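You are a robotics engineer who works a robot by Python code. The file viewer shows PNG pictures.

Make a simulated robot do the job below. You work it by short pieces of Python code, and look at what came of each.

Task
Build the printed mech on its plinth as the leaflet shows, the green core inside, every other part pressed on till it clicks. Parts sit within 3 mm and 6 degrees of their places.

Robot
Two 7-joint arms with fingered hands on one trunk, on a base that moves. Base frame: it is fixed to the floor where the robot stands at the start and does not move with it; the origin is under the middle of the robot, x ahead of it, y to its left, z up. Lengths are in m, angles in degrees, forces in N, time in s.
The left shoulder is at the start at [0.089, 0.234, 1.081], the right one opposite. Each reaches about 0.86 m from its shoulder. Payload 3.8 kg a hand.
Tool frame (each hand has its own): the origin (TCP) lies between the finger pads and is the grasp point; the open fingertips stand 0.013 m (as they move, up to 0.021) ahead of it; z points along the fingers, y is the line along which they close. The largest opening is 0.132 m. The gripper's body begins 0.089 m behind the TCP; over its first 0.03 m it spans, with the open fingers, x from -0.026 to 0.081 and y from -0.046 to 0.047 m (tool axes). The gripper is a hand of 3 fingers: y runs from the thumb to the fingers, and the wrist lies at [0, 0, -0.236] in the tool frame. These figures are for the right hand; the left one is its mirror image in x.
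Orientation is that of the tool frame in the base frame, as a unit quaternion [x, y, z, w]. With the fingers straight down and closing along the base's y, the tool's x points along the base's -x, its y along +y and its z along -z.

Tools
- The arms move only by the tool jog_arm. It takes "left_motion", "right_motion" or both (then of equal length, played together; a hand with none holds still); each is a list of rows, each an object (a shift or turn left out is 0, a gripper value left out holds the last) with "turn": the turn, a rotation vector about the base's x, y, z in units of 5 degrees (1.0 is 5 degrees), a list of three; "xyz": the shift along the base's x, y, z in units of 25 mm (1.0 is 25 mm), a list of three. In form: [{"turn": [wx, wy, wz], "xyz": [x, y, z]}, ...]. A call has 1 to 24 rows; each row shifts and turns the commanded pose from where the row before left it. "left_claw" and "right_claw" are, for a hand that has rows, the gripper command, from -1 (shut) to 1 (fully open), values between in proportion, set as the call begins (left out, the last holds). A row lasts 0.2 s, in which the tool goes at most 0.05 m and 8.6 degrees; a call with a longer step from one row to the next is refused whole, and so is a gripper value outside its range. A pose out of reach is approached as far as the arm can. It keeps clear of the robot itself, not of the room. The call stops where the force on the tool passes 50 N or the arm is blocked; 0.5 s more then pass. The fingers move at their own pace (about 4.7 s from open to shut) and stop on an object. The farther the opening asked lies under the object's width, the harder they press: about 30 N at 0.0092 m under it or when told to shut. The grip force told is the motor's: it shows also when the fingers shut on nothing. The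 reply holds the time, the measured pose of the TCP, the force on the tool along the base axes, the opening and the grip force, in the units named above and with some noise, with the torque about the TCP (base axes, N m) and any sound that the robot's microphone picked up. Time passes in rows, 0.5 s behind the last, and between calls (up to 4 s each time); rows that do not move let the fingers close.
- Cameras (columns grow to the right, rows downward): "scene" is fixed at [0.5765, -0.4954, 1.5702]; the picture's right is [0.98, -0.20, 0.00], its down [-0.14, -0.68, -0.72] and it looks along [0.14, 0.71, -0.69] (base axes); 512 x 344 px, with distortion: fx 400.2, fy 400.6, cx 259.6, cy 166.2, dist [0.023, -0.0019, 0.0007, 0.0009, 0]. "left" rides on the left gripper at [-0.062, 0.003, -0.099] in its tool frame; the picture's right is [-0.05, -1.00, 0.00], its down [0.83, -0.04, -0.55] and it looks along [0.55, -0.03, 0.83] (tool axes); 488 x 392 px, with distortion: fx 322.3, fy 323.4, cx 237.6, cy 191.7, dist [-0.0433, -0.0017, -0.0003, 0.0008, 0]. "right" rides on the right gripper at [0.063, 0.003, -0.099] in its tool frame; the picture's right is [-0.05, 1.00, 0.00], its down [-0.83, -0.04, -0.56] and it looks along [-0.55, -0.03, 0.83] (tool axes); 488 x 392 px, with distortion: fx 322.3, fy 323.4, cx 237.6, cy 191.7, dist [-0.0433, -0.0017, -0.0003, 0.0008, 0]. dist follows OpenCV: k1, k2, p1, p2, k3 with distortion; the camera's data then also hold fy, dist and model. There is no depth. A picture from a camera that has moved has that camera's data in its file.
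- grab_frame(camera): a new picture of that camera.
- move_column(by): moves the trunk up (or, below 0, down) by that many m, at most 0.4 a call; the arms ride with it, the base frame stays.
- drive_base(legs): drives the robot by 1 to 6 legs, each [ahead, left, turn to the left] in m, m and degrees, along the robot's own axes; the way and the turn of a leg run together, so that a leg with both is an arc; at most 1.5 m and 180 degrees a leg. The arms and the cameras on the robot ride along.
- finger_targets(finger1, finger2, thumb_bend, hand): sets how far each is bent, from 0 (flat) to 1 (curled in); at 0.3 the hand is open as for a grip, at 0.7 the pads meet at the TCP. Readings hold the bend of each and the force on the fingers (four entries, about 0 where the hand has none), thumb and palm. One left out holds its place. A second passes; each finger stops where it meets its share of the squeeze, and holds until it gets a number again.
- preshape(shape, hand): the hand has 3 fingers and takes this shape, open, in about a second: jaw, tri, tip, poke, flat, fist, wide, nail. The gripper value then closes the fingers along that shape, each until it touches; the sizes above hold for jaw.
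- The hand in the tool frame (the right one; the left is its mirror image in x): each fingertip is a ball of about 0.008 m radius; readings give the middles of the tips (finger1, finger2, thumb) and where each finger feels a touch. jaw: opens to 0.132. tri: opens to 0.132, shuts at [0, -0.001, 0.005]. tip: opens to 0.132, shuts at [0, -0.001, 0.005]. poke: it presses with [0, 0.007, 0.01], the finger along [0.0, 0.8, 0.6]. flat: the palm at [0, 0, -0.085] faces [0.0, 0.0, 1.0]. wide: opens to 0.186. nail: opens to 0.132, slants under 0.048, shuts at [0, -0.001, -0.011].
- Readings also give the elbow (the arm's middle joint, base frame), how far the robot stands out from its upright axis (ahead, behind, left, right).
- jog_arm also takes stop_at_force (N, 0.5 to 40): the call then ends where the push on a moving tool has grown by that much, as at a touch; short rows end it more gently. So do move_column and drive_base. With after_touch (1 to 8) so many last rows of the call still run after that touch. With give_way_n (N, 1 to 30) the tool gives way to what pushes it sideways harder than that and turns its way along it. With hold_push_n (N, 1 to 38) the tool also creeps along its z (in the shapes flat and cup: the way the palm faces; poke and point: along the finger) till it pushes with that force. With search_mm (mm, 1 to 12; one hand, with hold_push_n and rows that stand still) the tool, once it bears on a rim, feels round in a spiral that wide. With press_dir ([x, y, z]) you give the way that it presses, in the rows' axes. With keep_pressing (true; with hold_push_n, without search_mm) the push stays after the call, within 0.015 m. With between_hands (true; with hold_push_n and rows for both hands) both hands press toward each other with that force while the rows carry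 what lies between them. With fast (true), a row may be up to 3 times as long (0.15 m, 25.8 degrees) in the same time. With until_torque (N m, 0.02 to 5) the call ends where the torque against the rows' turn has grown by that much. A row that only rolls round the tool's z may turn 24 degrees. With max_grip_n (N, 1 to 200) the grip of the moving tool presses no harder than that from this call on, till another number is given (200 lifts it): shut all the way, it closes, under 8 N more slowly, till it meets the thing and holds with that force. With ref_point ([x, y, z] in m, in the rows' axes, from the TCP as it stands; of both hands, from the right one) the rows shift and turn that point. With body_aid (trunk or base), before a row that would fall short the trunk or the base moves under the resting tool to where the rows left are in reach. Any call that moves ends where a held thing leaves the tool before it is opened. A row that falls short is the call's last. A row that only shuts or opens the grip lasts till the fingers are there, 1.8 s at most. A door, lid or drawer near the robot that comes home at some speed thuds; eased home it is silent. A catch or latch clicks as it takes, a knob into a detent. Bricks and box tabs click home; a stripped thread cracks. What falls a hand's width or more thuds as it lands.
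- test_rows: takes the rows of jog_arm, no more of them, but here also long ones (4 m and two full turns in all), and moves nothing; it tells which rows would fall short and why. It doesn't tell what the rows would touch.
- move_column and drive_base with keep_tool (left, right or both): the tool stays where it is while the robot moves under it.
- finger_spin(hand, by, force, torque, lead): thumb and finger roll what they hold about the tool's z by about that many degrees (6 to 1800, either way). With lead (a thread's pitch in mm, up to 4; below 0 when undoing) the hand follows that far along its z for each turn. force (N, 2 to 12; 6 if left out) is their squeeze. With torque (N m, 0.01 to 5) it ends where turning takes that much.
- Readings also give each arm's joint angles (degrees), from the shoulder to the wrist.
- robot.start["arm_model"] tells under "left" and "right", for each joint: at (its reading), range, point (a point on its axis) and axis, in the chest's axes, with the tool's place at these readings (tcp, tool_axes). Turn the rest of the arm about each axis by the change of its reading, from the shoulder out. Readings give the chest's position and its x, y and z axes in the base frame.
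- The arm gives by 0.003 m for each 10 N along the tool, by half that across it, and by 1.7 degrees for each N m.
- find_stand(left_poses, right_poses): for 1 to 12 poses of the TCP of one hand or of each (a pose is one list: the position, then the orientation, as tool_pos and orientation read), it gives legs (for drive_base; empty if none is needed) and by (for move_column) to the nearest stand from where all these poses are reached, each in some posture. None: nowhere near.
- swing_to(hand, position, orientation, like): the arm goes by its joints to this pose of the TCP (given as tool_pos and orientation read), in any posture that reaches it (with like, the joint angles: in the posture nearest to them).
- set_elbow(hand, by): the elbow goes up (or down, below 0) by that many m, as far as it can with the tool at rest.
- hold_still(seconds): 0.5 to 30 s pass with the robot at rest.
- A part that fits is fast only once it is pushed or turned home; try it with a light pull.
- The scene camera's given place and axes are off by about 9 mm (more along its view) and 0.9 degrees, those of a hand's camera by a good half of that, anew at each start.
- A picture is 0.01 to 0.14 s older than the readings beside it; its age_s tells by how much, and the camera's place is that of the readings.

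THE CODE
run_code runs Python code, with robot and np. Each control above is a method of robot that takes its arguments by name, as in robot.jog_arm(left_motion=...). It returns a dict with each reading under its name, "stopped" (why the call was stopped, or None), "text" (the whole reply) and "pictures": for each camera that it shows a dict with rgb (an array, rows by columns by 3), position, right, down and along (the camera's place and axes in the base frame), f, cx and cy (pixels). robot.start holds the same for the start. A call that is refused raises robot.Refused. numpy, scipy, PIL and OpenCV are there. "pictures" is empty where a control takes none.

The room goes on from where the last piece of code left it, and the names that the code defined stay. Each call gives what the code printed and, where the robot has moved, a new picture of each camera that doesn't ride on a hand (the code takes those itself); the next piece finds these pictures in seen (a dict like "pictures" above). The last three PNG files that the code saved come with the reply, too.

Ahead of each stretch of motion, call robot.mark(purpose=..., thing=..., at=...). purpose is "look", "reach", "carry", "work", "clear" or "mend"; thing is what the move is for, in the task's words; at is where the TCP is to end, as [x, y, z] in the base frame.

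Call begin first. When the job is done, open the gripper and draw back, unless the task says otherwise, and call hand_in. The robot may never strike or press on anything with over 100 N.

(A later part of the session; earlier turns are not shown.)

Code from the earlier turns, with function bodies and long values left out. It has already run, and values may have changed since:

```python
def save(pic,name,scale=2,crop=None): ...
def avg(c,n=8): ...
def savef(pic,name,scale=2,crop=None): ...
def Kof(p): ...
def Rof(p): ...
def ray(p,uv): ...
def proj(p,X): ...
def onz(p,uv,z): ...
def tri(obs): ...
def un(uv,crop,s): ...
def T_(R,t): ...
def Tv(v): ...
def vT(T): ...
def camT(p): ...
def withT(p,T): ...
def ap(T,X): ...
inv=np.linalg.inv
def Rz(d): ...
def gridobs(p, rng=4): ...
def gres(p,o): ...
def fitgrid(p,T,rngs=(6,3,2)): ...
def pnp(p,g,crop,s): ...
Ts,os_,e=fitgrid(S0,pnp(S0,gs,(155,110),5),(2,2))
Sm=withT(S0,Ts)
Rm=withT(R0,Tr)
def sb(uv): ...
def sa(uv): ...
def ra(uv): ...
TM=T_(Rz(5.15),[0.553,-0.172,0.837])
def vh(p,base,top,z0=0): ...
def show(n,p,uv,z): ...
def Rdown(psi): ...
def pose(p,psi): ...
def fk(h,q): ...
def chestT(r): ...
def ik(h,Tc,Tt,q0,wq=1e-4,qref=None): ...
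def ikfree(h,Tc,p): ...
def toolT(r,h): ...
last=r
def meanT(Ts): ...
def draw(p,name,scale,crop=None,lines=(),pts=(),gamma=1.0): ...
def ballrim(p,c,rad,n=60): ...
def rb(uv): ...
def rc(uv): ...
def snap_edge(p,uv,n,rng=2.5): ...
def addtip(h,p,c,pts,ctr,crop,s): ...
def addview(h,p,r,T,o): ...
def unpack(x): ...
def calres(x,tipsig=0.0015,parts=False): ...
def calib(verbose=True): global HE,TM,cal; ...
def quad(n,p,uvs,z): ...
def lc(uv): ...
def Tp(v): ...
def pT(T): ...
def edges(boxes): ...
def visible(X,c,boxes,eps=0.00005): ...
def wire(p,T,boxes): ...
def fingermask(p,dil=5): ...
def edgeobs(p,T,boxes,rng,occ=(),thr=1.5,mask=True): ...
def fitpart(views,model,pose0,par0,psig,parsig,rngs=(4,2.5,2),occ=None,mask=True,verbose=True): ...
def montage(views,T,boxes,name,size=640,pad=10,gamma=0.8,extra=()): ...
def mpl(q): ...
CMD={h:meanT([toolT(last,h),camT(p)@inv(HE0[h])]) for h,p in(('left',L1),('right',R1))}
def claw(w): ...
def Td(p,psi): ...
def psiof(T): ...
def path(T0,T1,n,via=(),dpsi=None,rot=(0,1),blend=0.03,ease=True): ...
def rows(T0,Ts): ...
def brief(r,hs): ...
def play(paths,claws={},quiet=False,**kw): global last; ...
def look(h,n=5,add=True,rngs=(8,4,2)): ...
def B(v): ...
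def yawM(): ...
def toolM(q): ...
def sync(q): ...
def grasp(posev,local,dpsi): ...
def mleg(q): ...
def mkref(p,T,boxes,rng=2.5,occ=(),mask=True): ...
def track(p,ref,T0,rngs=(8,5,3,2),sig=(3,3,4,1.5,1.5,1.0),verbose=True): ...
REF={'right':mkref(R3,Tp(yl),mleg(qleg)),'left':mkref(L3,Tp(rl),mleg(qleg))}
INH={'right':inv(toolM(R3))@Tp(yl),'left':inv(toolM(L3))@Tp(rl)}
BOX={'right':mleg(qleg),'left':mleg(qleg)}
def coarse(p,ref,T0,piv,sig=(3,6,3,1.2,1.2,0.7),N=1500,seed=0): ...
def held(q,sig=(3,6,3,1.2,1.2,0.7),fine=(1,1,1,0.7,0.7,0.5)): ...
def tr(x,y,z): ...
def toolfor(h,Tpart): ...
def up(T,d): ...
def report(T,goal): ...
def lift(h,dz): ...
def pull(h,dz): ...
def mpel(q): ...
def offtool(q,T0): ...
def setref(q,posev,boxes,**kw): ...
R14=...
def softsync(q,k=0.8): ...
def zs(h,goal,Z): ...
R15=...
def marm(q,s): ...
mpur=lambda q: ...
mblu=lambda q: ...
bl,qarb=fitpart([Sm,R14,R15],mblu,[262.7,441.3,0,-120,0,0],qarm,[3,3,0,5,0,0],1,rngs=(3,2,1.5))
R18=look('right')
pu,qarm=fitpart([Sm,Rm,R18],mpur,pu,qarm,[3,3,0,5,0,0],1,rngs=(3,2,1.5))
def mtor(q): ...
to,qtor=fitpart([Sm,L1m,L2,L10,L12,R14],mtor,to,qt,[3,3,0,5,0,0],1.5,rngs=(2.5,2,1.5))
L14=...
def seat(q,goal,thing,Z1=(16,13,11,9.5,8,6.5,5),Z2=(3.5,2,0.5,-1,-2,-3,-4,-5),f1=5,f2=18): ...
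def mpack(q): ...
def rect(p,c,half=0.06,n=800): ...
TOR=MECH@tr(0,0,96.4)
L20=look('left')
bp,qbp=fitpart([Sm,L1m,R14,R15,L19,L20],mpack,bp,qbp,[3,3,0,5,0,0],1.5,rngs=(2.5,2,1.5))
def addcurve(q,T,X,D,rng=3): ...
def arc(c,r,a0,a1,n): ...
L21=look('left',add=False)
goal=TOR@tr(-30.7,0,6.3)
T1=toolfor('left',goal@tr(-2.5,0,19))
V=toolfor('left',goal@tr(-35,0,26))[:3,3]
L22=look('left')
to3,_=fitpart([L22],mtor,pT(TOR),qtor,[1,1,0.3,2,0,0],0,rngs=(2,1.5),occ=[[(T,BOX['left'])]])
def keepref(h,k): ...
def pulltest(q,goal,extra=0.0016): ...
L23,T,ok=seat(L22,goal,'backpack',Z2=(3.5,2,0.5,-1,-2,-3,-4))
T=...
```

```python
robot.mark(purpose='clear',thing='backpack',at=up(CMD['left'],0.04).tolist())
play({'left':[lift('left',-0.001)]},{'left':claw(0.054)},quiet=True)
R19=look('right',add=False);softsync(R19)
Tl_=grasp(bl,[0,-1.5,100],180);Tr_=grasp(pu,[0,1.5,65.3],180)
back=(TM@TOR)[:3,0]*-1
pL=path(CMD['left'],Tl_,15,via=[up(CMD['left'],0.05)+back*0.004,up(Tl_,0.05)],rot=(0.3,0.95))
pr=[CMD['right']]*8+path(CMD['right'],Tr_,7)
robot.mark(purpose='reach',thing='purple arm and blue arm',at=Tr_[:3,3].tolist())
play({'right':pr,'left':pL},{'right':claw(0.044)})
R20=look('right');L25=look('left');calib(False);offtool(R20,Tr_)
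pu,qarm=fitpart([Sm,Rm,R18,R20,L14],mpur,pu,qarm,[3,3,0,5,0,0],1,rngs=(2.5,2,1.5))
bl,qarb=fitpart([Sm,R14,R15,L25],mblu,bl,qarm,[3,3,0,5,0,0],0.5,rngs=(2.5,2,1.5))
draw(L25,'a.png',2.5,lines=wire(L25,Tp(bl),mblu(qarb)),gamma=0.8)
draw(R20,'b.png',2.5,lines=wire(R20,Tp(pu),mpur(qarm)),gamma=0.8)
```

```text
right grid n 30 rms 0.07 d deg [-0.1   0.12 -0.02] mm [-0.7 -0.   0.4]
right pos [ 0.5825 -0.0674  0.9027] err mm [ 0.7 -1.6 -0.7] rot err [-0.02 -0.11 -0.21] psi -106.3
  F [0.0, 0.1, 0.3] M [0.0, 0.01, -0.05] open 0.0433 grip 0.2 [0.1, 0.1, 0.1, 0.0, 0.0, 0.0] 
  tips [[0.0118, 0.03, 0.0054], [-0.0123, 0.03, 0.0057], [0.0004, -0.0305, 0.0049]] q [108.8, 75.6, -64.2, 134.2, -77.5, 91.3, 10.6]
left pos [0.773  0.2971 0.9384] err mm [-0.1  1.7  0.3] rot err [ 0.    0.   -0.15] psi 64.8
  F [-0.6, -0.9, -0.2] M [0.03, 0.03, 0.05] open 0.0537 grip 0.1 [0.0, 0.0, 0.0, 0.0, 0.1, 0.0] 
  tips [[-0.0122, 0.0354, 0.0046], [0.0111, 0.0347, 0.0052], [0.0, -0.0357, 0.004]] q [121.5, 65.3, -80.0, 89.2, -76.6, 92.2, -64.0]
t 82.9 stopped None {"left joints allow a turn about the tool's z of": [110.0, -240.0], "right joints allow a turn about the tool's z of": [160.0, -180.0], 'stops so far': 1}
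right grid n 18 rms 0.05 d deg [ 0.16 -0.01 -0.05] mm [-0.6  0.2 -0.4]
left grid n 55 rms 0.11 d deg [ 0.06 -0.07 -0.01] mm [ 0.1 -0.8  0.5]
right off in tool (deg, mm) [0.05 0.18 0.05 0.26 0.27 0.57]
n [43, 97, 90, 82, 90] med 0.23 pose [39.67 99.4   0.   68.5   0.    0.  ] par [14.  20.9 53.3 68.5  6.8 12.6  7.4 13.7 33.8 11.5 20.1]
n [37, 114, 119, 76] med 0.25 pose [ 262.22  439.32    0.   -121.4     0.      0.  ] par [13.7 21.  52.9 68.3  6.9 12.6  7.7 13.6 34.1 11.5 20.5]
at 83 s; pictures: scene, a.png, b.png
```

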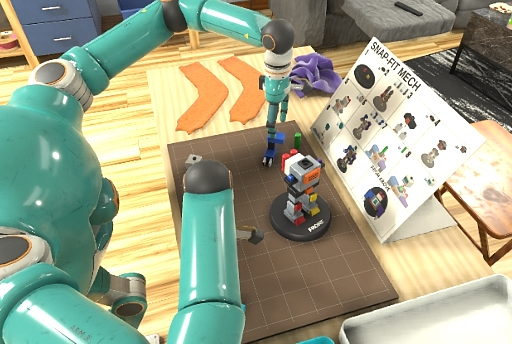

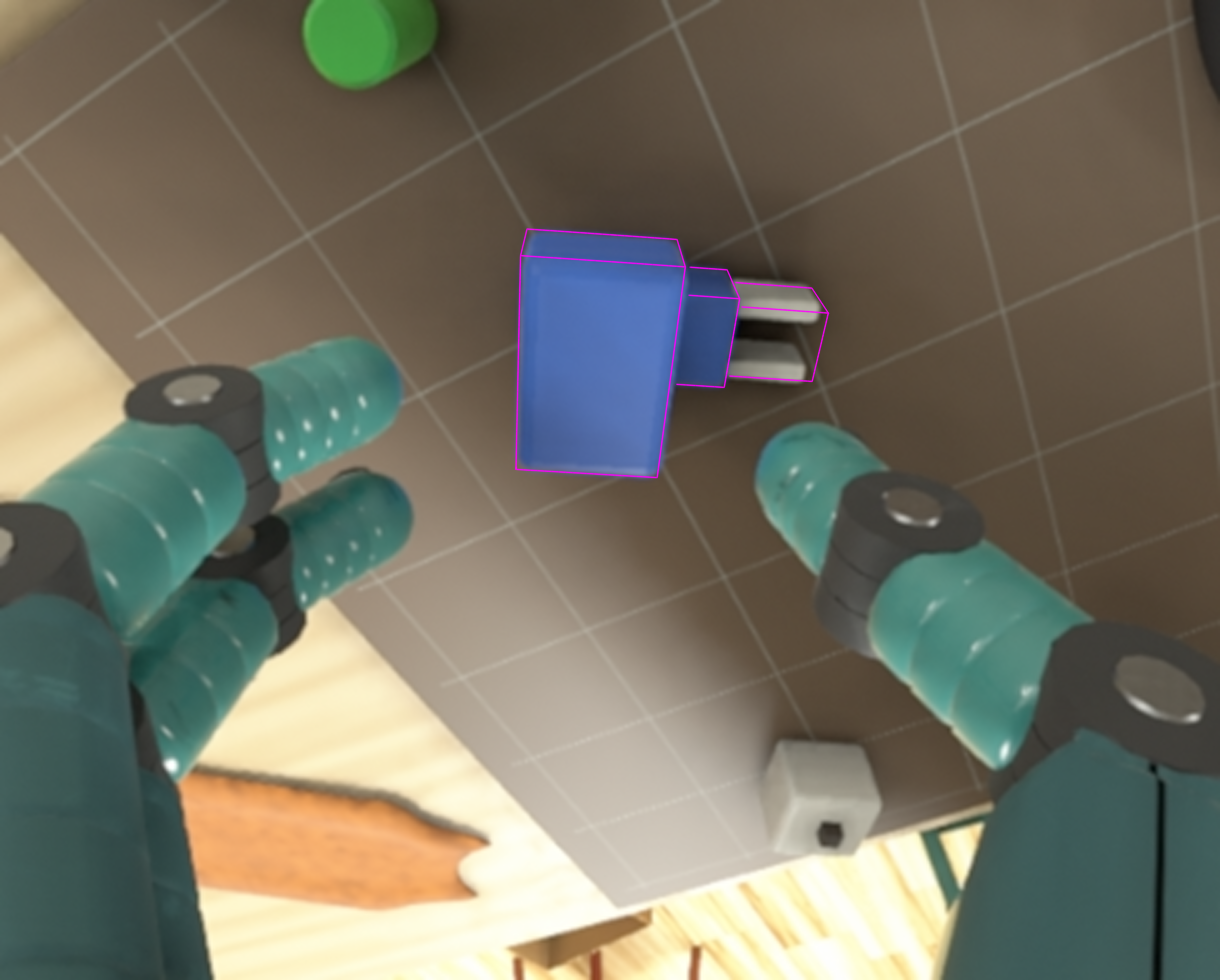

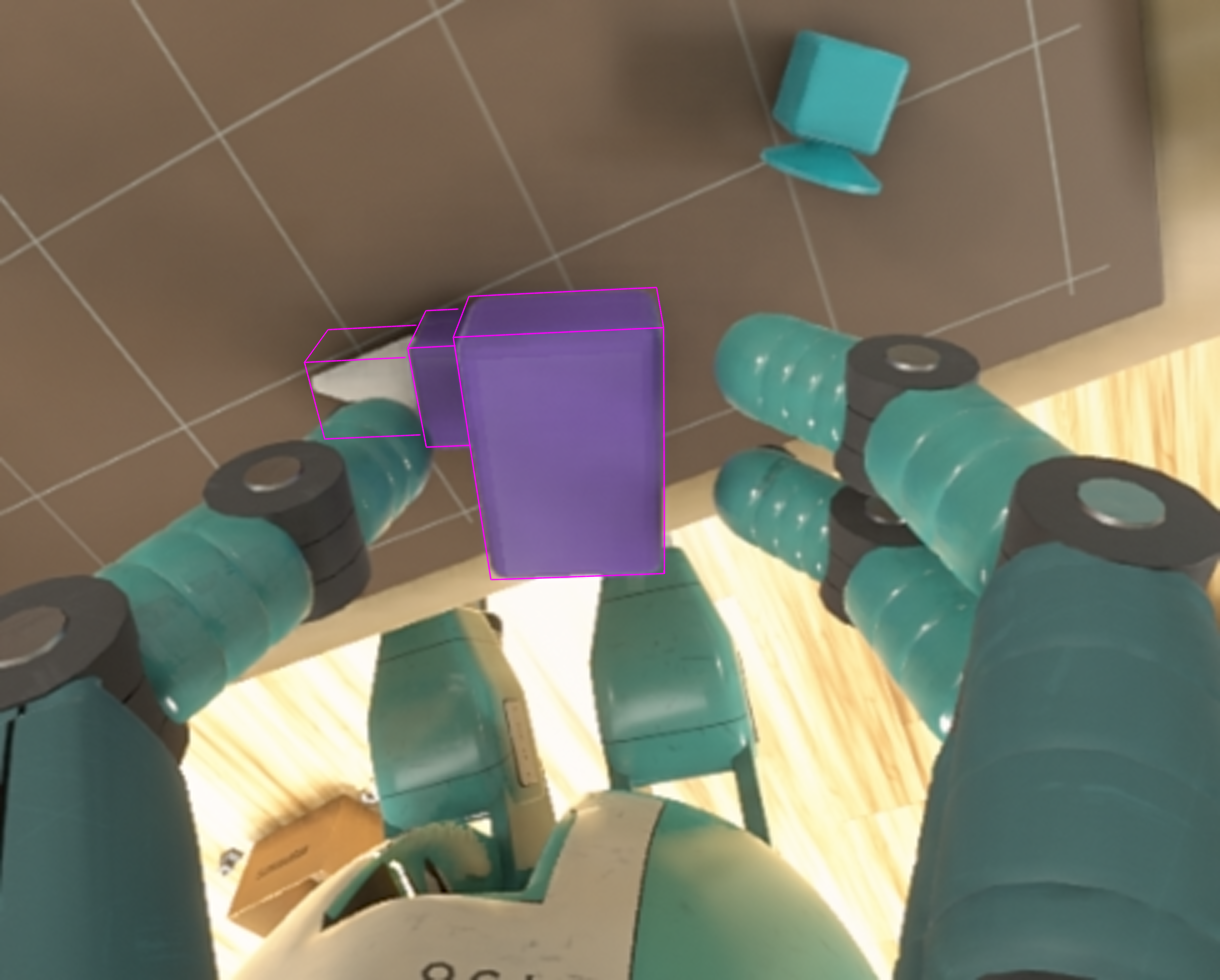

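```python
softsync(L25);Tl_=grasp(bl,[0,-1.5,65.6],180)
robot.mark(purpose='reach',thing='blue arm',at=Tl_[:3,3].tolist())
play({'left':path(CMD['left'],Tl_,5,rot=(0,.6))},{'left':claw(0.044)})
L26=look('left');offtool(L26,Tl_)
bl,qarb=fitpart([Sm,R14,R15,L25,L26],mblu,bl,qarm,[3,3,0,5,0,0],0.5,rngs=(2.5,2,1.5))
setref(L26,bl,mblu(qarb));setref(R20,pu,mpur(qarm))
play({'right':[CMD['right']],'left':[CMD['left']]},{'left':-1,'right':-1})
R21=look('right',add=False);L27=look('left',add=False)
for q,n in((R21,'a.png'),(L27,'b.png')):
    T=held(q,sig=(2,4,2,1,1,0.5));draw(q,n,3.5,(90,80,390,280),lines=wire(q,T,BOX[q['h']]),gamma=0.8)
montage([R14,L25,L26],Tp(bl),mblu(qarb),'c.png',size=520,gamma=0.7)
```

```text
left pos [0.7741 0.2933 0.9045] err mm [ 1.2 -0.6  0.9] rot err [-0.03 -0.11  0.17] psi 64.0
  F [-0.4, 0.3, -0.5] M [0.01, -0.01, 0.01] open 0.0428 grip 0.1 [0.1, 0.0, 0.0, 0.1, 0.0, 0.1] 
  tips [[-0.0115, 0.03, 0.006], [0.0118, 0.0294, 0.0058], [0.0, -0.0313, 0.0035]] q [118.2, 64.6, -80.6, 90.4, -78.9, 88.8, -64.0]
t 84.3 stopped None {"left joints allow a turn about the tool's z of": [100.0, -240.0], 'stops so far': 1}
left grid n 32 rms 0.11 d deg [-0.03 -0.03  0.  ] mm [ 0.2 -0.3  0.5]
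left off in tool (deg, mm) [-0.07 -0.04 -0.17 -0.76  0.24 -0.16]
n [37, 113, 123, 93, 87] med 0.26 pose [ 262.13  438.89    0.   -121.57    0.      0.  ] par [13.9 20.9 53.2 68.6  6.7 12.6  7.8 13.7 33.8 11.4 20.7]
ref pts 91
ref pts 85
right pos [ 0.5819 -0.0651  0.9018] err mm [ 0.1  0.7 -1.6] rot err [-0.13 -0.1  -0.21] psi -106.3
  F [-0.5, -0.6, 0.8] M [-0.06, 0.02, -0.01] open 0.0237 grip 30.3 [13.7, 13.9, 0.0, 0.1, 27.4, 0.0] 
  tips [[0.0123, 0.0196, 0.0055], [-0.0125, 0.0197, 0.0048], [-0.0005, -0.0178, 0.0027]] q [108.7, 75.5, -64.2, 134.3, -77.6, 91.2, 10.6]
left pos [0.7741 0.2931 0.9046] err mm [ 1.2 -0.8  1. ] rot err [-0.03 -0.11  0.17] psi 64.0
  F [0.5, 0.0, 0.2] M [0.0, -0.03, 0.01] open 0.0239 grip 29.8 [14.5, 14.0, 0.0, 0.0, 28.4, 0.0] 
  tips [[-0.0119, 0.0183, 0.0042], [0.0122, 0.0181, 0.0046], [-0.0001, -0.0201, 0.0031]] q [118.2, 64.6, -80.6, 90.5, -78.9, 88.8, -64.0]
t 85.8 stopped None {'left_mean force': [-0.09, 0.18, 0.23], 'left_touch': [[-0.0114, 0.0129, 0.0053], [0.0127, 0.013, 0.0051], [0.0008, -0.0154, 0.0031]], 'right_mean force': [-0.11, 0.09, 0.13], 'right_touch': [[0.0124, 0.015, 0.004], [-0.0122, 0.0157, 0.0049], [-0.0009, -0.0129, 0.0034]], "left joints allow a turn about the tool's z of": [100.0, -240.0], "right joints allow a turn about the tool's z of": [160.0, -180.0], 'stops so far': 1}
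right grid n 18 rms 0.05 d deg [ 0.12 -0.08 -0.09] mm [ 0.7  0.3 -0.3]
left grid n 31 rms 0.11 d deg [0.   0.   0.02] mm [ 0.1 -0.3  0.6]
track n 65 med 0.17 d deg [-0.1  -0.16  0.28] mm [ 0.   -0.5   0.87]
  part in mat [39.55 99.73  0.09 68.79  0.04 -1.87] grip point [ 1.1  0.9 59.1] up in tool [0.2 1.9]
track n 67 med 0.17 d deg [ 0.25 -0.19 -0.03] mm [0.25 0.63 0.79]
  part in mat [ 261.81  437.68    0.91 -121.38    0.4    -1.02] grip point [-1.2 -0.8 59.9] up in tool [0.3 1.1]
at 86 s; pictures: scene, a.png, b.png, c.png
```

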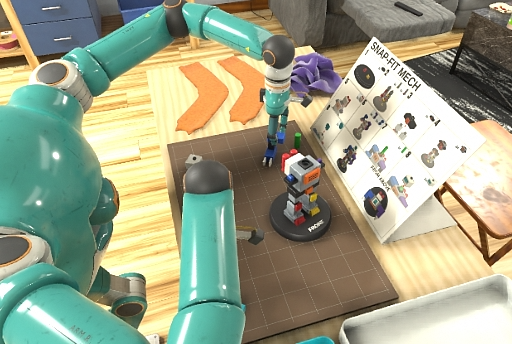

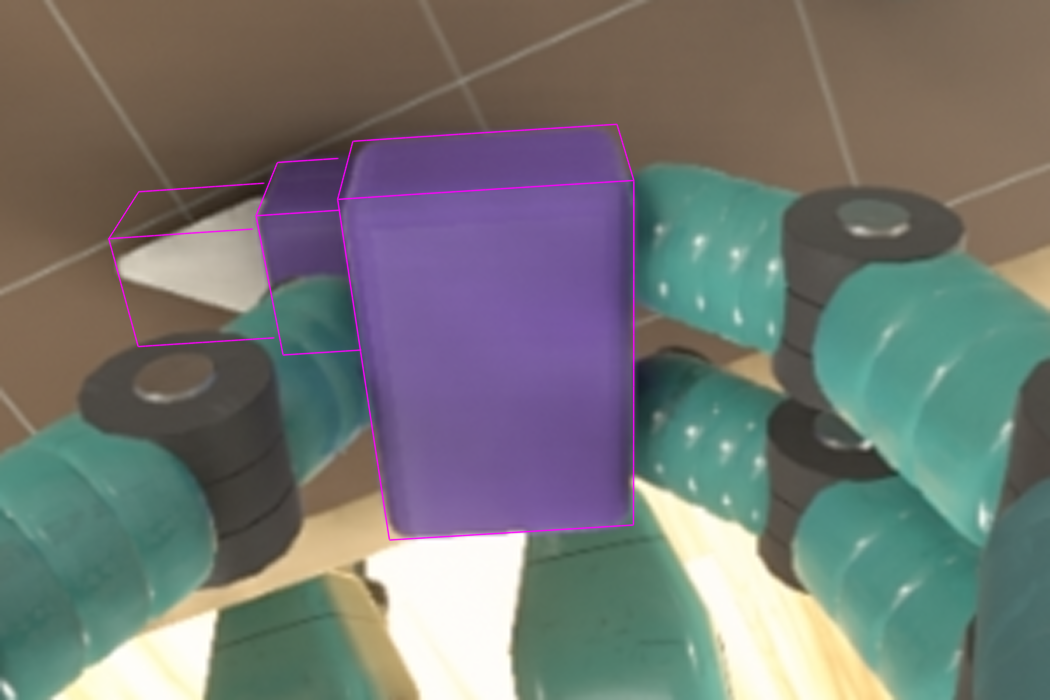

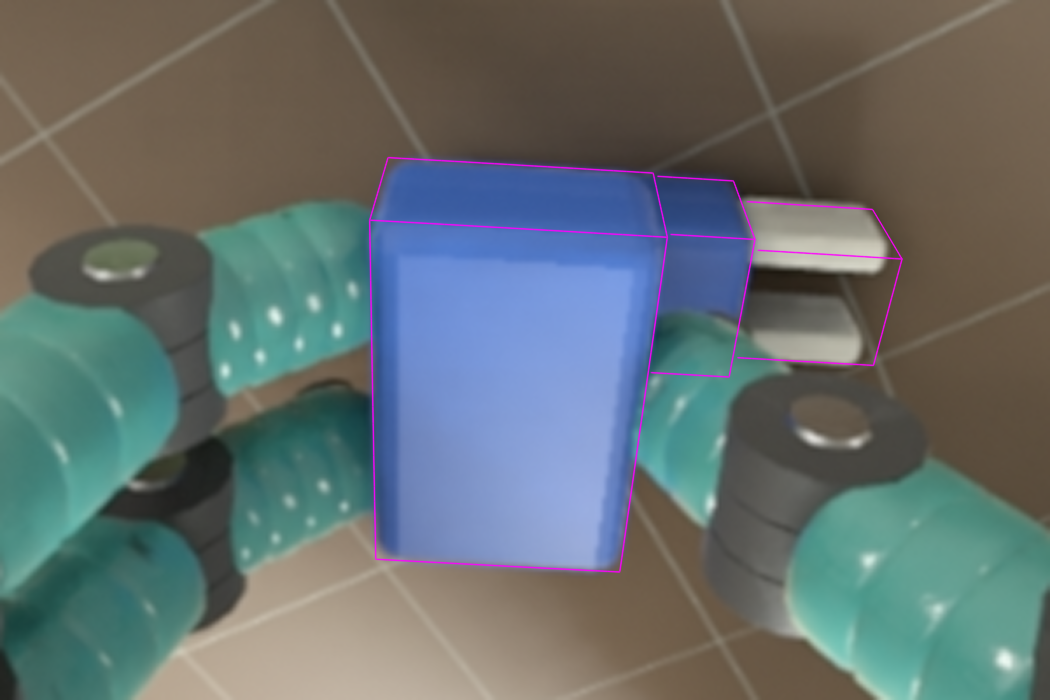

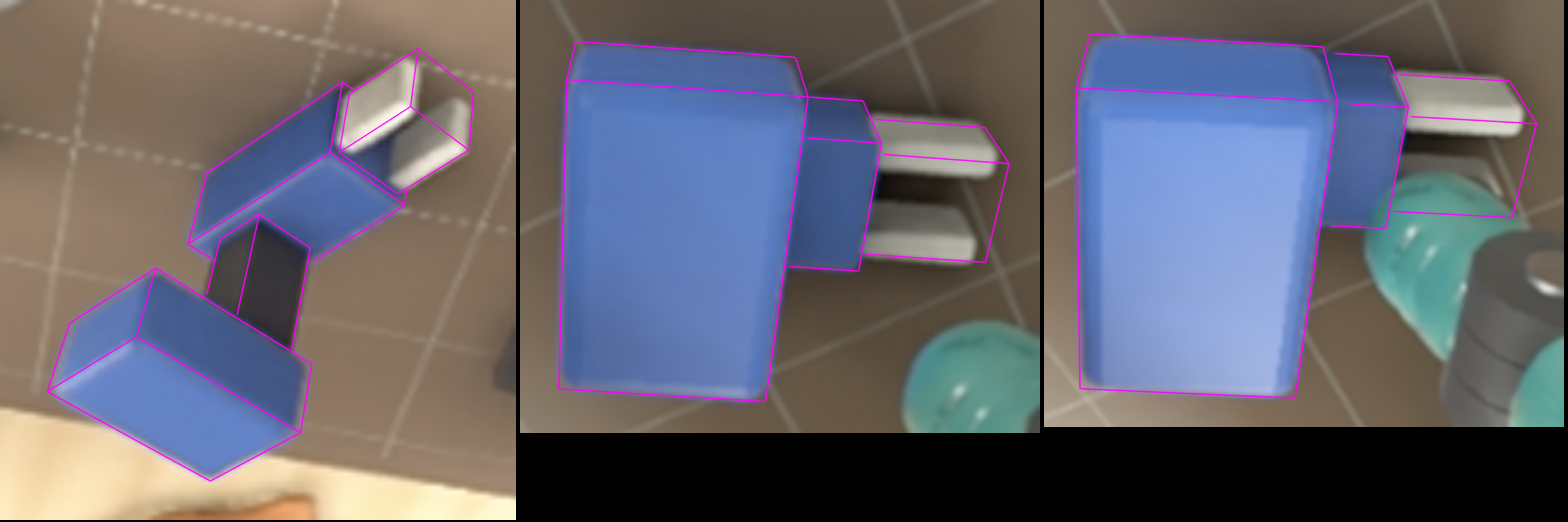

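```python
goal=TOR@tr(0,-48.8,-19.1)
T1=toolfor('left',goal@tr(0,-3,19));V1=toolfor('left',goal@tr(-95,-78,15))[:3,3];V2=toolfor('left',goal@tr(-8,-20,24))[:3,3]
V1=toolfor('left',goal@tr(-95,-28,15))[:3,3]
pL=path(CMD['left'],T1,20,via=[up(CMD['left'],0.045),V1,V2],rot=(0.12,0.7))
for T in pL: print(np.round(pT(inv(TM@TOR)@T@INH['left'])[:4]),round(np.linalg.norm((T[:3,3]-CMD['right'][:3,3])[:2]),3))
print(robot.test_rows(left_motion=rows(CMD['left'],pL))['text'])
```

```text
[-197.   85. -106.  -52.] 0.407
[-197.   85.  -96.  -52.] 0.407
[-196.   84.  -83.  -50.] 0.406
[-193.   80.  -71.  -46.] 0.4
[-186.   68.  -62.  -42.] 0.387
[-176.   53.  -56.  -37.] 0.369
[-166.   36.  -49.  -32.] 0.348
[-154.   17.  -42.  -27.] 0.326
[-142.   -1.  -34.  -22.] 0.304
[-130.  -20.  -26.  -17.] 0.281
[-118.  -40.  -19.  -12.] 0.259
[-106.  -58.  -12.   -8.] 0.237
[-92. -71.  -5.  -3.] 0.217
[-74. -74.  -2.  -0.] 0.204
[-54. -73.   0.  -0.] 0.194
[-36. -71.   2.  -0.] 0.187
[-21. -68.   3.  -0.] 0.184
[-10. -63.   3.  -0.] 0.186
[ -4. -57.   1.  -0.] 0.19
[  0. -52.  -0.  -0.] 0.194
every row is in reach
left fingertips at the last pose, as now bent (base frame): [[0.738, 0.076, 1.013], [0.716, 0.066, 1.013], [0.743, 0.037, 1.015]]
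at 86 s; pictures: scene
```

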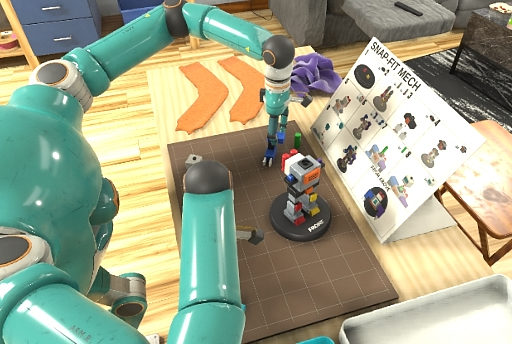

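```python
robot.mark(purpose='carry',thing='blue arm',at=toolfor('left',goal)[:3,3].tolist())
play({'left':pL})
L28=look('left');T=held(L28,sig=(1.5,1.5,1.5,.5,.5,.4));report(T,goal);report(T@tr(0,10,52.3),goal@tr(0,10,52.3))
to3,_=fitpart([L28],mtor,pT(TOR),qtor,[1,1,0.3,2,0,0],0,rngs=(2,1.5),occ=[[(T,BOX['left'])]]);report(Tp(to3),TOR)
draw(L28,'a.png',2.5,lines=wire(L28,T,BOX['left'])+wire(L28,TOR,mtor(qtor)),gamma=0.8)
S2=withT(avg('scene',6),Ts)
draw(S2,'b.png',8,(255,130,350,245),lines=wire(S2,T,BOX['left']),gamma=0.9)
```

```text
left pos [0.7346 0.0555 1.0174] err mm [0.6 0.4 0.4] rot err [ 0.05  0.14 -0.24] psi 115.6
  F [-0.2, 0.2, -1.1] M [0.01, 0.02, -0.02] open 0.0239 grip 30.1 [14.3, 14.2, 0.0, 0.1, 28.5, 0.1] 
  tips [[-0.0119, 0.0183, 0.0042], [0.0122, 0.0181, 0.0046], [-0.0001, -0.0201, 0.0031]] q [138.4, 31.3, -81.9, 67.2, -67.4, 97.4, 2.6]
t 90.3 stopped None {'left_touch': [[-0.0101, 0.0132, 0.0051], [0.0123, 0.0128, 0.0053], [0.0001, -0.015, 0.0029]], 'right_touch': [[0.0125, 0.0154, 0.0051], [-0.0121, 0.0153, 0.0053], [0.0003, -0.013, 0.004]], "left joints allow a turn about the tool's z of": [170.0, -200.0], 'stops so far': 1}
left grid n 63 rms 0.07 d deg [-0.02 -0.02 -0.01] mm [ 1.2 -0.3  0.6]
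track n 69 med 0.19 d deg [-0.08  0.05  0.24] mm [-0.05 -0.11 -0.06]
  part in mat [201.72 205.57 113.96 -69.73  -0.46   0.08] grip point [-1.2 -0.6 60.1] up in tool [-0.   1.1]
  part vs goal [-0.17 -3.08 18.86 -0.28 -0.46  0.08]
  part vs goal [-0.05 -2.66 18.78 -0.28 -0.46  0.08]
n [118] med 0.19 pose [250.68 223.31 115.18 -69.16   0.     0.  ] par [18.8 26.8 50.7 24.7 19.4 24.4 46.6 10.2 48.  26.3 33.2 38.9  6.1  3.7  8.  41.8 13.8  0.3  6.3 30.9  6.9  4.2 11.8 56.2]
  part vs goal [0.4  0.2  0.98 0.29 0.   0.  ]
at 90 s; pictures: scene, a.png, b.png
```

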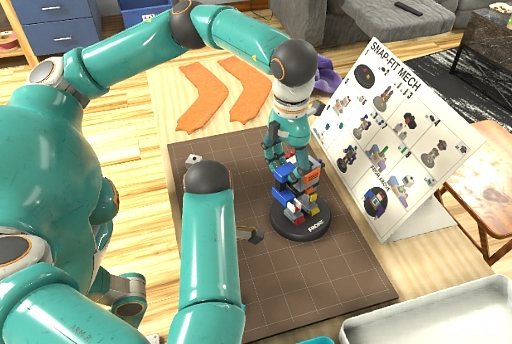

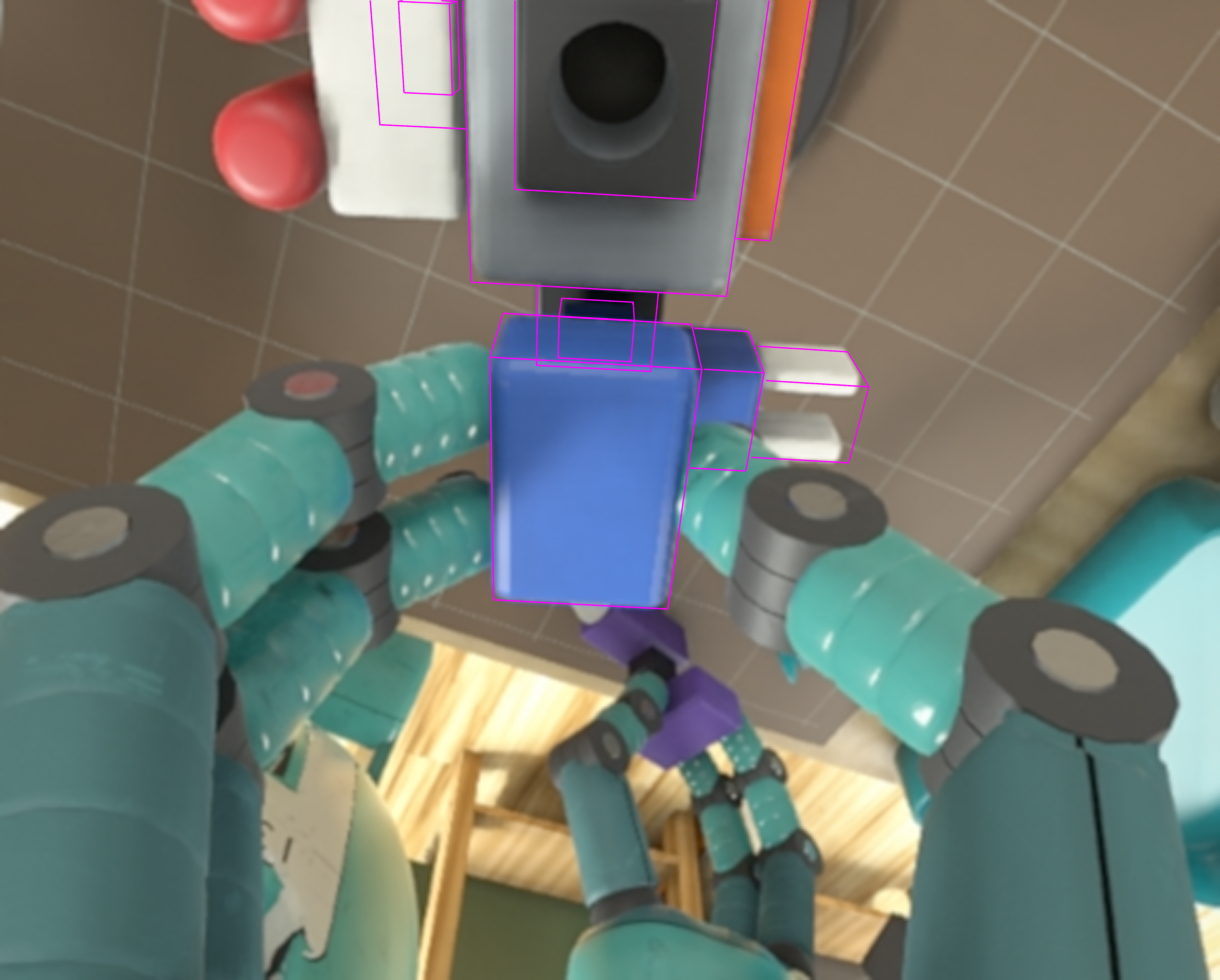

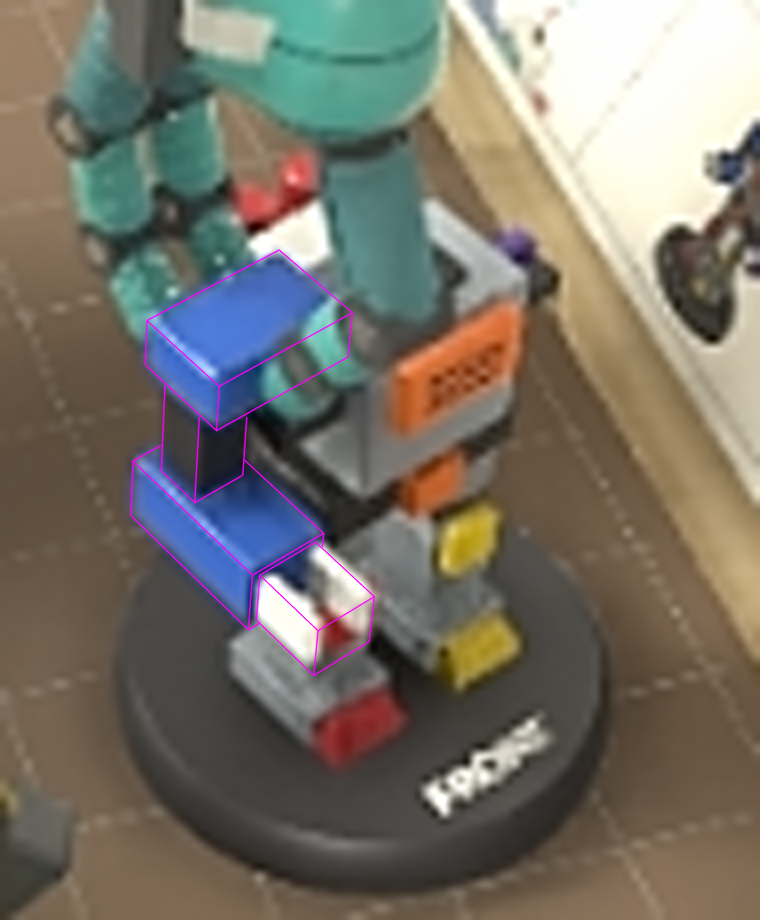

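```python
TOR=TOR@Tp([0.3,0.1,0.3,0.2,0,0])
goal=TOR@tr(0,-48.8,-19.1)
SIDE=np.zeros(2)
def zs(h,goal,Z): return [toolfor(h,goal@tr(*(SIDE*np.clip((z-11)/8,0,1)),z)) for z in Z]
SIDE=np.array([0,-2.7])
keepref('left',~((REF['left']['X'][:,1]>0.018)&(REF['left']['X'][:,2]<0.062)))
L29,T,ok=seat(L28,goal,'blue arm',Z2=(3.5,2,0.5,-1,-2,-3,-4));print(ok)
if ok: L30,T,f=pulltest(L29,goal);print(f)
draw(L29,'a.png',2.5,lines=wire(L29,T,BOX['left'])+wire(L29,TOR,mtor(qtor)),gamma=0.8)
```

```text
left pos [0.7369 0.0553 1.0038] err mm [-0.2 -0.8  0.3] rot err [-0.36 -0.05  0.  ] psi 116.1
  F [-1.0, -1.0, -0.5] M [0.0, 0.01, -0.02] open 0.0241 grip 30.3 [14.4, 14.4, 0.0, 0.1, 28.8, 0.1] 
  tips [[-0.0119, 0.0183, 0.0042], [0.0122, 0.0181, 0.0046], [-0.0001, -0.0201, 0.0031]] q [137.4, 31.6, -82.3, 68.6, -68.4, 95.8, 3.6]
t 92.0 stopped None {'left_touch': [[-0.0113, 0.0127, 0.0055], [0.0124, 0.0138, 0.0053], [-0.001, -0.0147, 0.0036]], 'right_touch': [[0.0121, 0.0147, 0.0052], [-0.0119, 0.0146, 0.0052], [-0.0002, -0.0132, 0.0041]], "left joints allow a turn about the tool's z of": [170.0, -200.0], 'stops so far': 1}
left grid n 53 rms 0.08 d deg [ 0.08 -0.04 -0.05] mm [0.5 0.4 0.3]
track n 51 med 0.24 d deg [0.2  0.08 0.26] mm [-0.08  0.02 -0.06]
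  part in mat [204.05 204.55 101.49 -69.18  -0.53  -0.51] grip point [-1.2 -0.3 60.4] up in tool [-0.6  1.3]
  part vs goal [ 1.13 -1.35  6.09  0.07 -0.53 -0.51]
left pos [0.7375 0.0559 0.9986] err mm [ 0.4 -0.2  4.1] rot err [-0.36 -0.05  0.  ] psi 116.1
  F [-2.3, 0.7, 6.7] M [0.03, 0.06, 0.03] open 0.0241 grip 29.9 [15.6, 15.2, 0.1, 0.1, 28.9, 0.0] 
  tips [[-0.0119, 0.0183, 0.0042], [0.0122, 0.0181, 0.0046], [-0.0001, -0.0201, 0.0031]] q [136.8, 31.6, -82.5, 69.1, -68.7, 95.2, 3.9]
t 93.6 stopped None {'left_touch': [[-0.0103, 0.0134, 0.0054], [0.0119, 0.0125, 0.0048], [-0.0001, -0.0142, 0.003]], 'right_touch': [[0.0119, 0.0151, 0.0054], [-0.0121, 0.0147, 0.0048], [0.0004, -0.0132, 0.004]], "left joints allow a turn about the tool's z of": [170.0, -200.0], 'heard': 'snap', 'stops so far': 1}
left grid n 52 rms 0.08 d deg [ 0.09 -0.01 -0.04] mm [-0.2  0.7  0.7]
track n 50 med 0.3 d deg [-0.02  0.26  0.25] mm [-0.04 -0.09  0.04]
  part in mat [202.63 204.12  95.26 -68.84  -0.97  -0.38] grip point [-1.2  0.2 60.6] up in tool [-1.   1.2]
  part vs goal [ 1.02 -2.83 -0.14  0.41 -0.97 -0.38]
True
left pos [0.7376 0.054  1.0004] err mm [ 0.5 -2.1 -0. ] rot err [-0.25 -0.03  0.  ] psi 116.1
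  F [-1.9, -0.2, -2.9] M [0.03, 0.05, 0.0] open 0.0238 grip 30.1 [14.9, 14.6, 0.0, 0.0, 28.4, 0.1] 
  tips [[-0.0119, 0.0183, 0.0042], [0.0122, 0.0181, 0.0046], [-0.0001, -0.0201, 0.0031]] q [136.9, 31.6, -82.4, 68.9, -68.7, 95.4, 3.7]
t 94.7 stopped None {'left_mean force': [-1.91, 0.16, -2.48], 'left_touch': [[-0.0106, 0.0128, 0.004], [0.0117, 0.0134, 0.0048], [-0.0002, -0.0156, 0.0028]], 'right_mean force': [0.47, 0.12, -0.21], 'right_touch': [[0.0114, 0.0148, 0.0048], [-0.0118, 0.0157, 0.0052], [0.0006, -0.0135, 0.0043]], "left joints allow a turn about the tool's z of": [170.0, -200.0], 'stops so far': 1}
left grid n 53 rms 0.09 d deg [ 0.08  0.07 -0.02] mm [-0.1 -0.3  0.5]
track n 50 med 0.37 d deg [-0.16  0.    0.4 ] mm [-0.02 -0.09  0.  ]
  part in mat [202.63 204.42  96.09 -68.37  -1.51  -0.16] grip point [-1.1  0.  61. ] up in tool [-1.5  1.1]
  part vs goal [ 0.75 -2.73  0.69  0.88 -1.51 -0.16]
-2.48
at 95 s; pictures: scene, a.png
```

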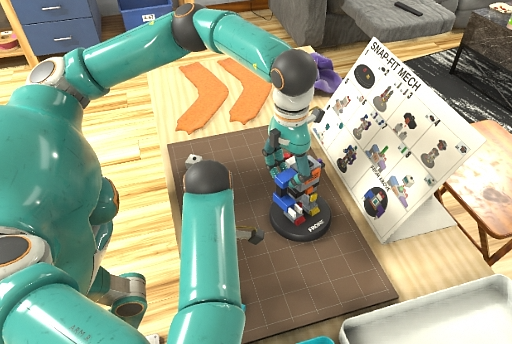

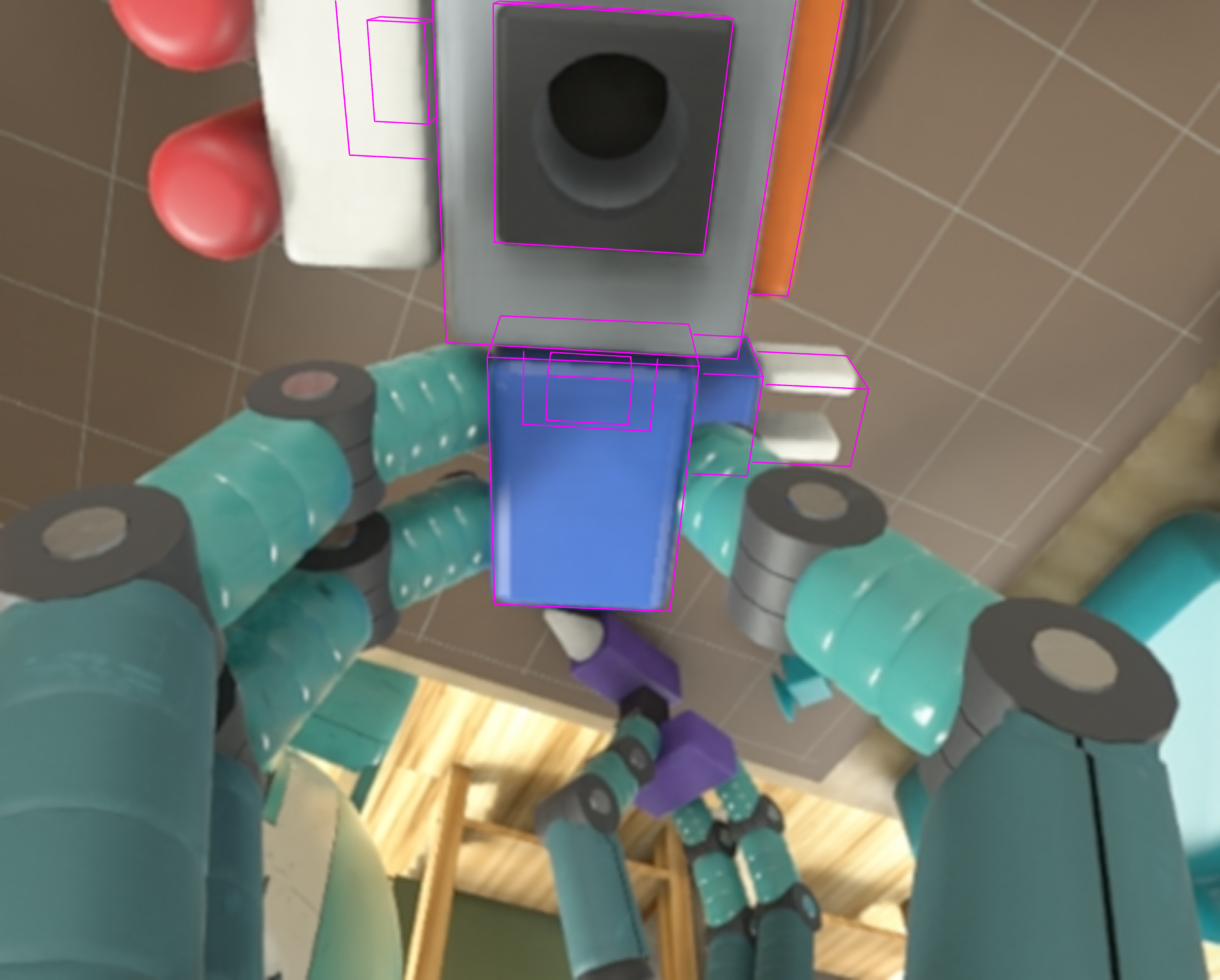

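```python
robot.mark(purpose='clear',thing='blue arm',at=up(CMD['left'],0.04).tolist())
play({'left':[lift('left',-0.001)]},{'left':claw(0.044)},quiet=True)
L31=look('left');S3=withT(avg('scene',6),Ts)
bl2,_=fitpart([L31,S3],mblu,pT(goal),qarb,[1.5,1.5,1,2,0,0],0,rngs=(2.5,2,1.5),occ=[[(TOR,mtor(qtor)[:1])]]*2);report(Tp(bl2),goal)
montage([L31,S3],Tp(bl2),mblu(qarb),'a.png',gamma=0.8)
u25=lambda uv:un(uv,(0,0),2.5)
zc=TOR[2,3]+0.0562
X=ap(inv(TOR),onz(L23,u25([(547,275),(704,275),(630,197),(622,355)]),zc))*1000;print('bore rim',X)
for q,uv in((L23,(620,261)),(L22,(622,212)),(L29,(607,158))):
    d=inv(TOR)[:3,:3]@ray(q,u25(uv))[0];o=ap(inv(TOR),q['position'])
    a=d[:2]@d[:2];b=2*o[:2]@d[:2];c=o[:2]@o[:2]-0.008**2;t=(-b+np.sqrt(b*b-4*a*c))/2/a;print('bore floor',(o+t*d)*1000)
print(tri([(Sm,sa((1023,314))),(R14,u25((201,780))),(L25,u25((347,37)))]))
savef(R14,'b.png',10,(60,260,120,330))
```

```text
left grid n 54 rms 0.1 d deg [ 0.12  0.09 -0.03] mm [-0.1 -0.2  0.5]
n [69, 30] med 0.3 pose [204.25 205.43  96.71 -69.11   0.     0.  ] par [13.9 20.9 53.2 68.6  6.7 12.6  7.8 13.7 33.8 11.4 20.7]
  part vs goal [ 0.37 -0.86  1.31  0.14  0.    0.  ]
bore rim [[-1.5648  7.7521 56.2   ]
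 [ 1.3471 -7.8646 56.2   ]
 [ 7.5178  1.0489 56.2   ]
 [-8.7845 -1.4487 56.2   ]]
bore floor [-7.8542 -1.5203 27.4992]
bore floor [-7.8438 -1.573  27.5393]
bore floor [ 0.7722 -7.9626 26.685 ]
(array([0.3283, 0.4532, 0.0439]), [array([0.1, 0.2]), array([-0.3,  0.5]), array([-0.1,  0.6])])
at 96 s; pictures: scene, a.png, b.png
```

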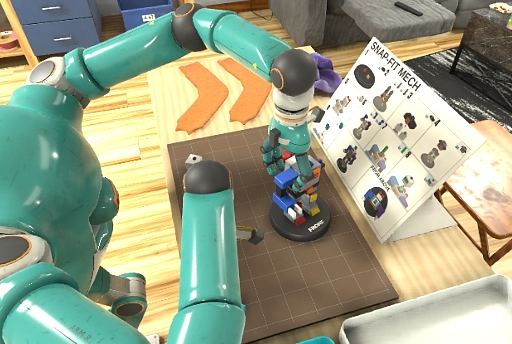

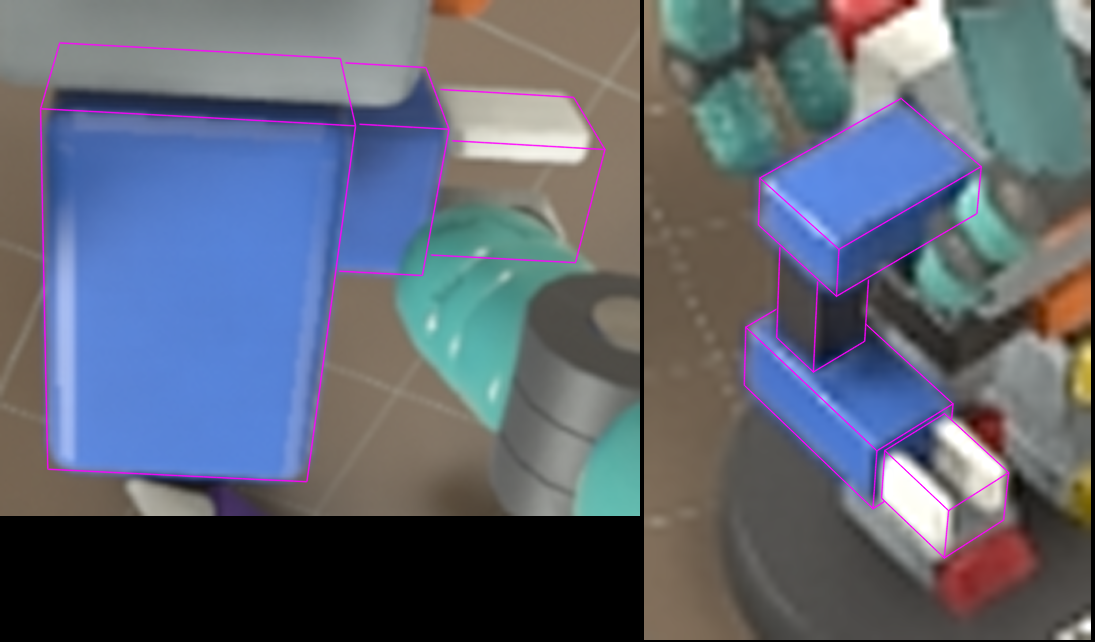

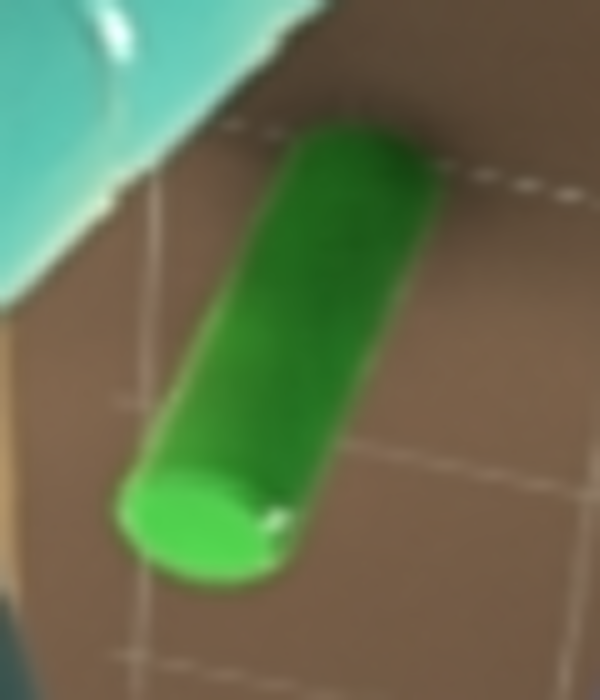

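```python
co=np.array([328.3,453.0,0,111,0,0])
goal=TOR@tr(0,49.2,-18.5)
T1=toolfor('right',goal@tr(0,3,19));V1=toolfor('right',goal@tr(85,-120,26))[:3,3];V2=toolfor('right',goal@tr(70,10,28))[:3,3];V3=toolfor('right',goal@tr(12,20,24))[:3,3]
pr=path(CMD['right'],T1,24,via=[up(CMD['right'],0.06),V1,V2,V3],rot=(0.06,0.86),dpsi=-138,blend=0.04)
Tl_=grasp(co,[-3.1,0,82],0)
pL=path(CMD['left'],Tl_,16,via=[up(CMD['left'],0.06),CMD['left'][:3,3]*0.45+Tl_[:3,3]*0.55+[0,0,0.09],up(Tl_,0.04)],rot=(0.3,0.95));pL+=[pL[-1]]*8
for a,b in zip(pr,pL): print(np.round(pT(inv(TM@TOR)@a@INH['right'])[:4]),np.round(ap(inv(TM@TOR),b[:3,3])*1000),round(np.linalg.norm((a[:3,3]-b[:3,3])[:2]),3))
print(max(np.linalg.norm(x['turn'])*5 for x in rows(CMD['right'],pr)))
print(robot.test_rows(right_motion=rows(CMD['right'],pr),left_motion=rows(CMD['left'],pL))['text'])
```

```text
[  40. -241. -106.  138.] [ -1. -49.  58.] 0.197
[  40. -241.  -95.  135.] [ -1. -49.  74.] 0.197
[  40. -241.  -83.  129.] [ -2. -48.  93.] 0.199
[  41. -239.  -68.  123.] [-11. -38. 104.] 0.208
[  43. -232.  -56.  116.] [-30. -18. 103.] 0.227
[  47. -218.  -46.  109.] [-51.   5. 100.] 0.244
[  52. -199.  -38.  102.] [-72.  30.  97.] 0.261
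[  57. -178.  -31.   94.] [-95.  54.  93.] 0.278
[  63. -156.  -23.   86.] [-115.   77.   80.] 0.293
[  69. -133.  -15.   78.] [-133.   97.   61.] 0.307
[  75. -110.   -7.   69.] [-150.  116.   43.] 0.319
[ 81. -86.   1.  61.] [-166.  133.   27.] 0.331
[ 83. -62.   6.  53.] [-178.  147.   11.] 0.336
[ 82. -37.   8.  45.] [-184.  153.   -6.] 0.327
[ 79. -13.   8.  37.] [-185.  154.  -22.] 0.312
[76. 11.  9. 29.] [-185.  154.  -32.] 0.298
[73. 33.  9. 22.] [-185.  154.  -32.] 0.285
[66. 50.  9. 15.] [-185.  154.  -32.] 0.272
[53. 60.  8.  9.] [-185.  154.  -32.] 0.256
[37. 64.  7.  3.] [-185.  154.  -32.] 0.24
[23. 64.  5. -0.] [-185.  154.  -32.] 0.227
[13. 60.  4. -0.] [-185.  154.  -32.] 0.219
[ 5. 56.  2. -0.] [-185.  154.  -32.] 0.214
[-0. 52.  0. -0.] [-185.  154.  -32.] 0.211
8.261308612587097
every row is in reach
left fingertips at the last pose, as now bent (base frame): [[0.837, 0.342, 0.916], [0.816, 0.331, 0.915], [0.854, 0.282, 0.917]]
right fingertips at the last pose, as now bent (base frame): [[0.81, 0.113, 1.012], [0.832, 0.123, 1.012], [0.838, 0.084, 1.012]]
at 96 s; pictures: scene
```

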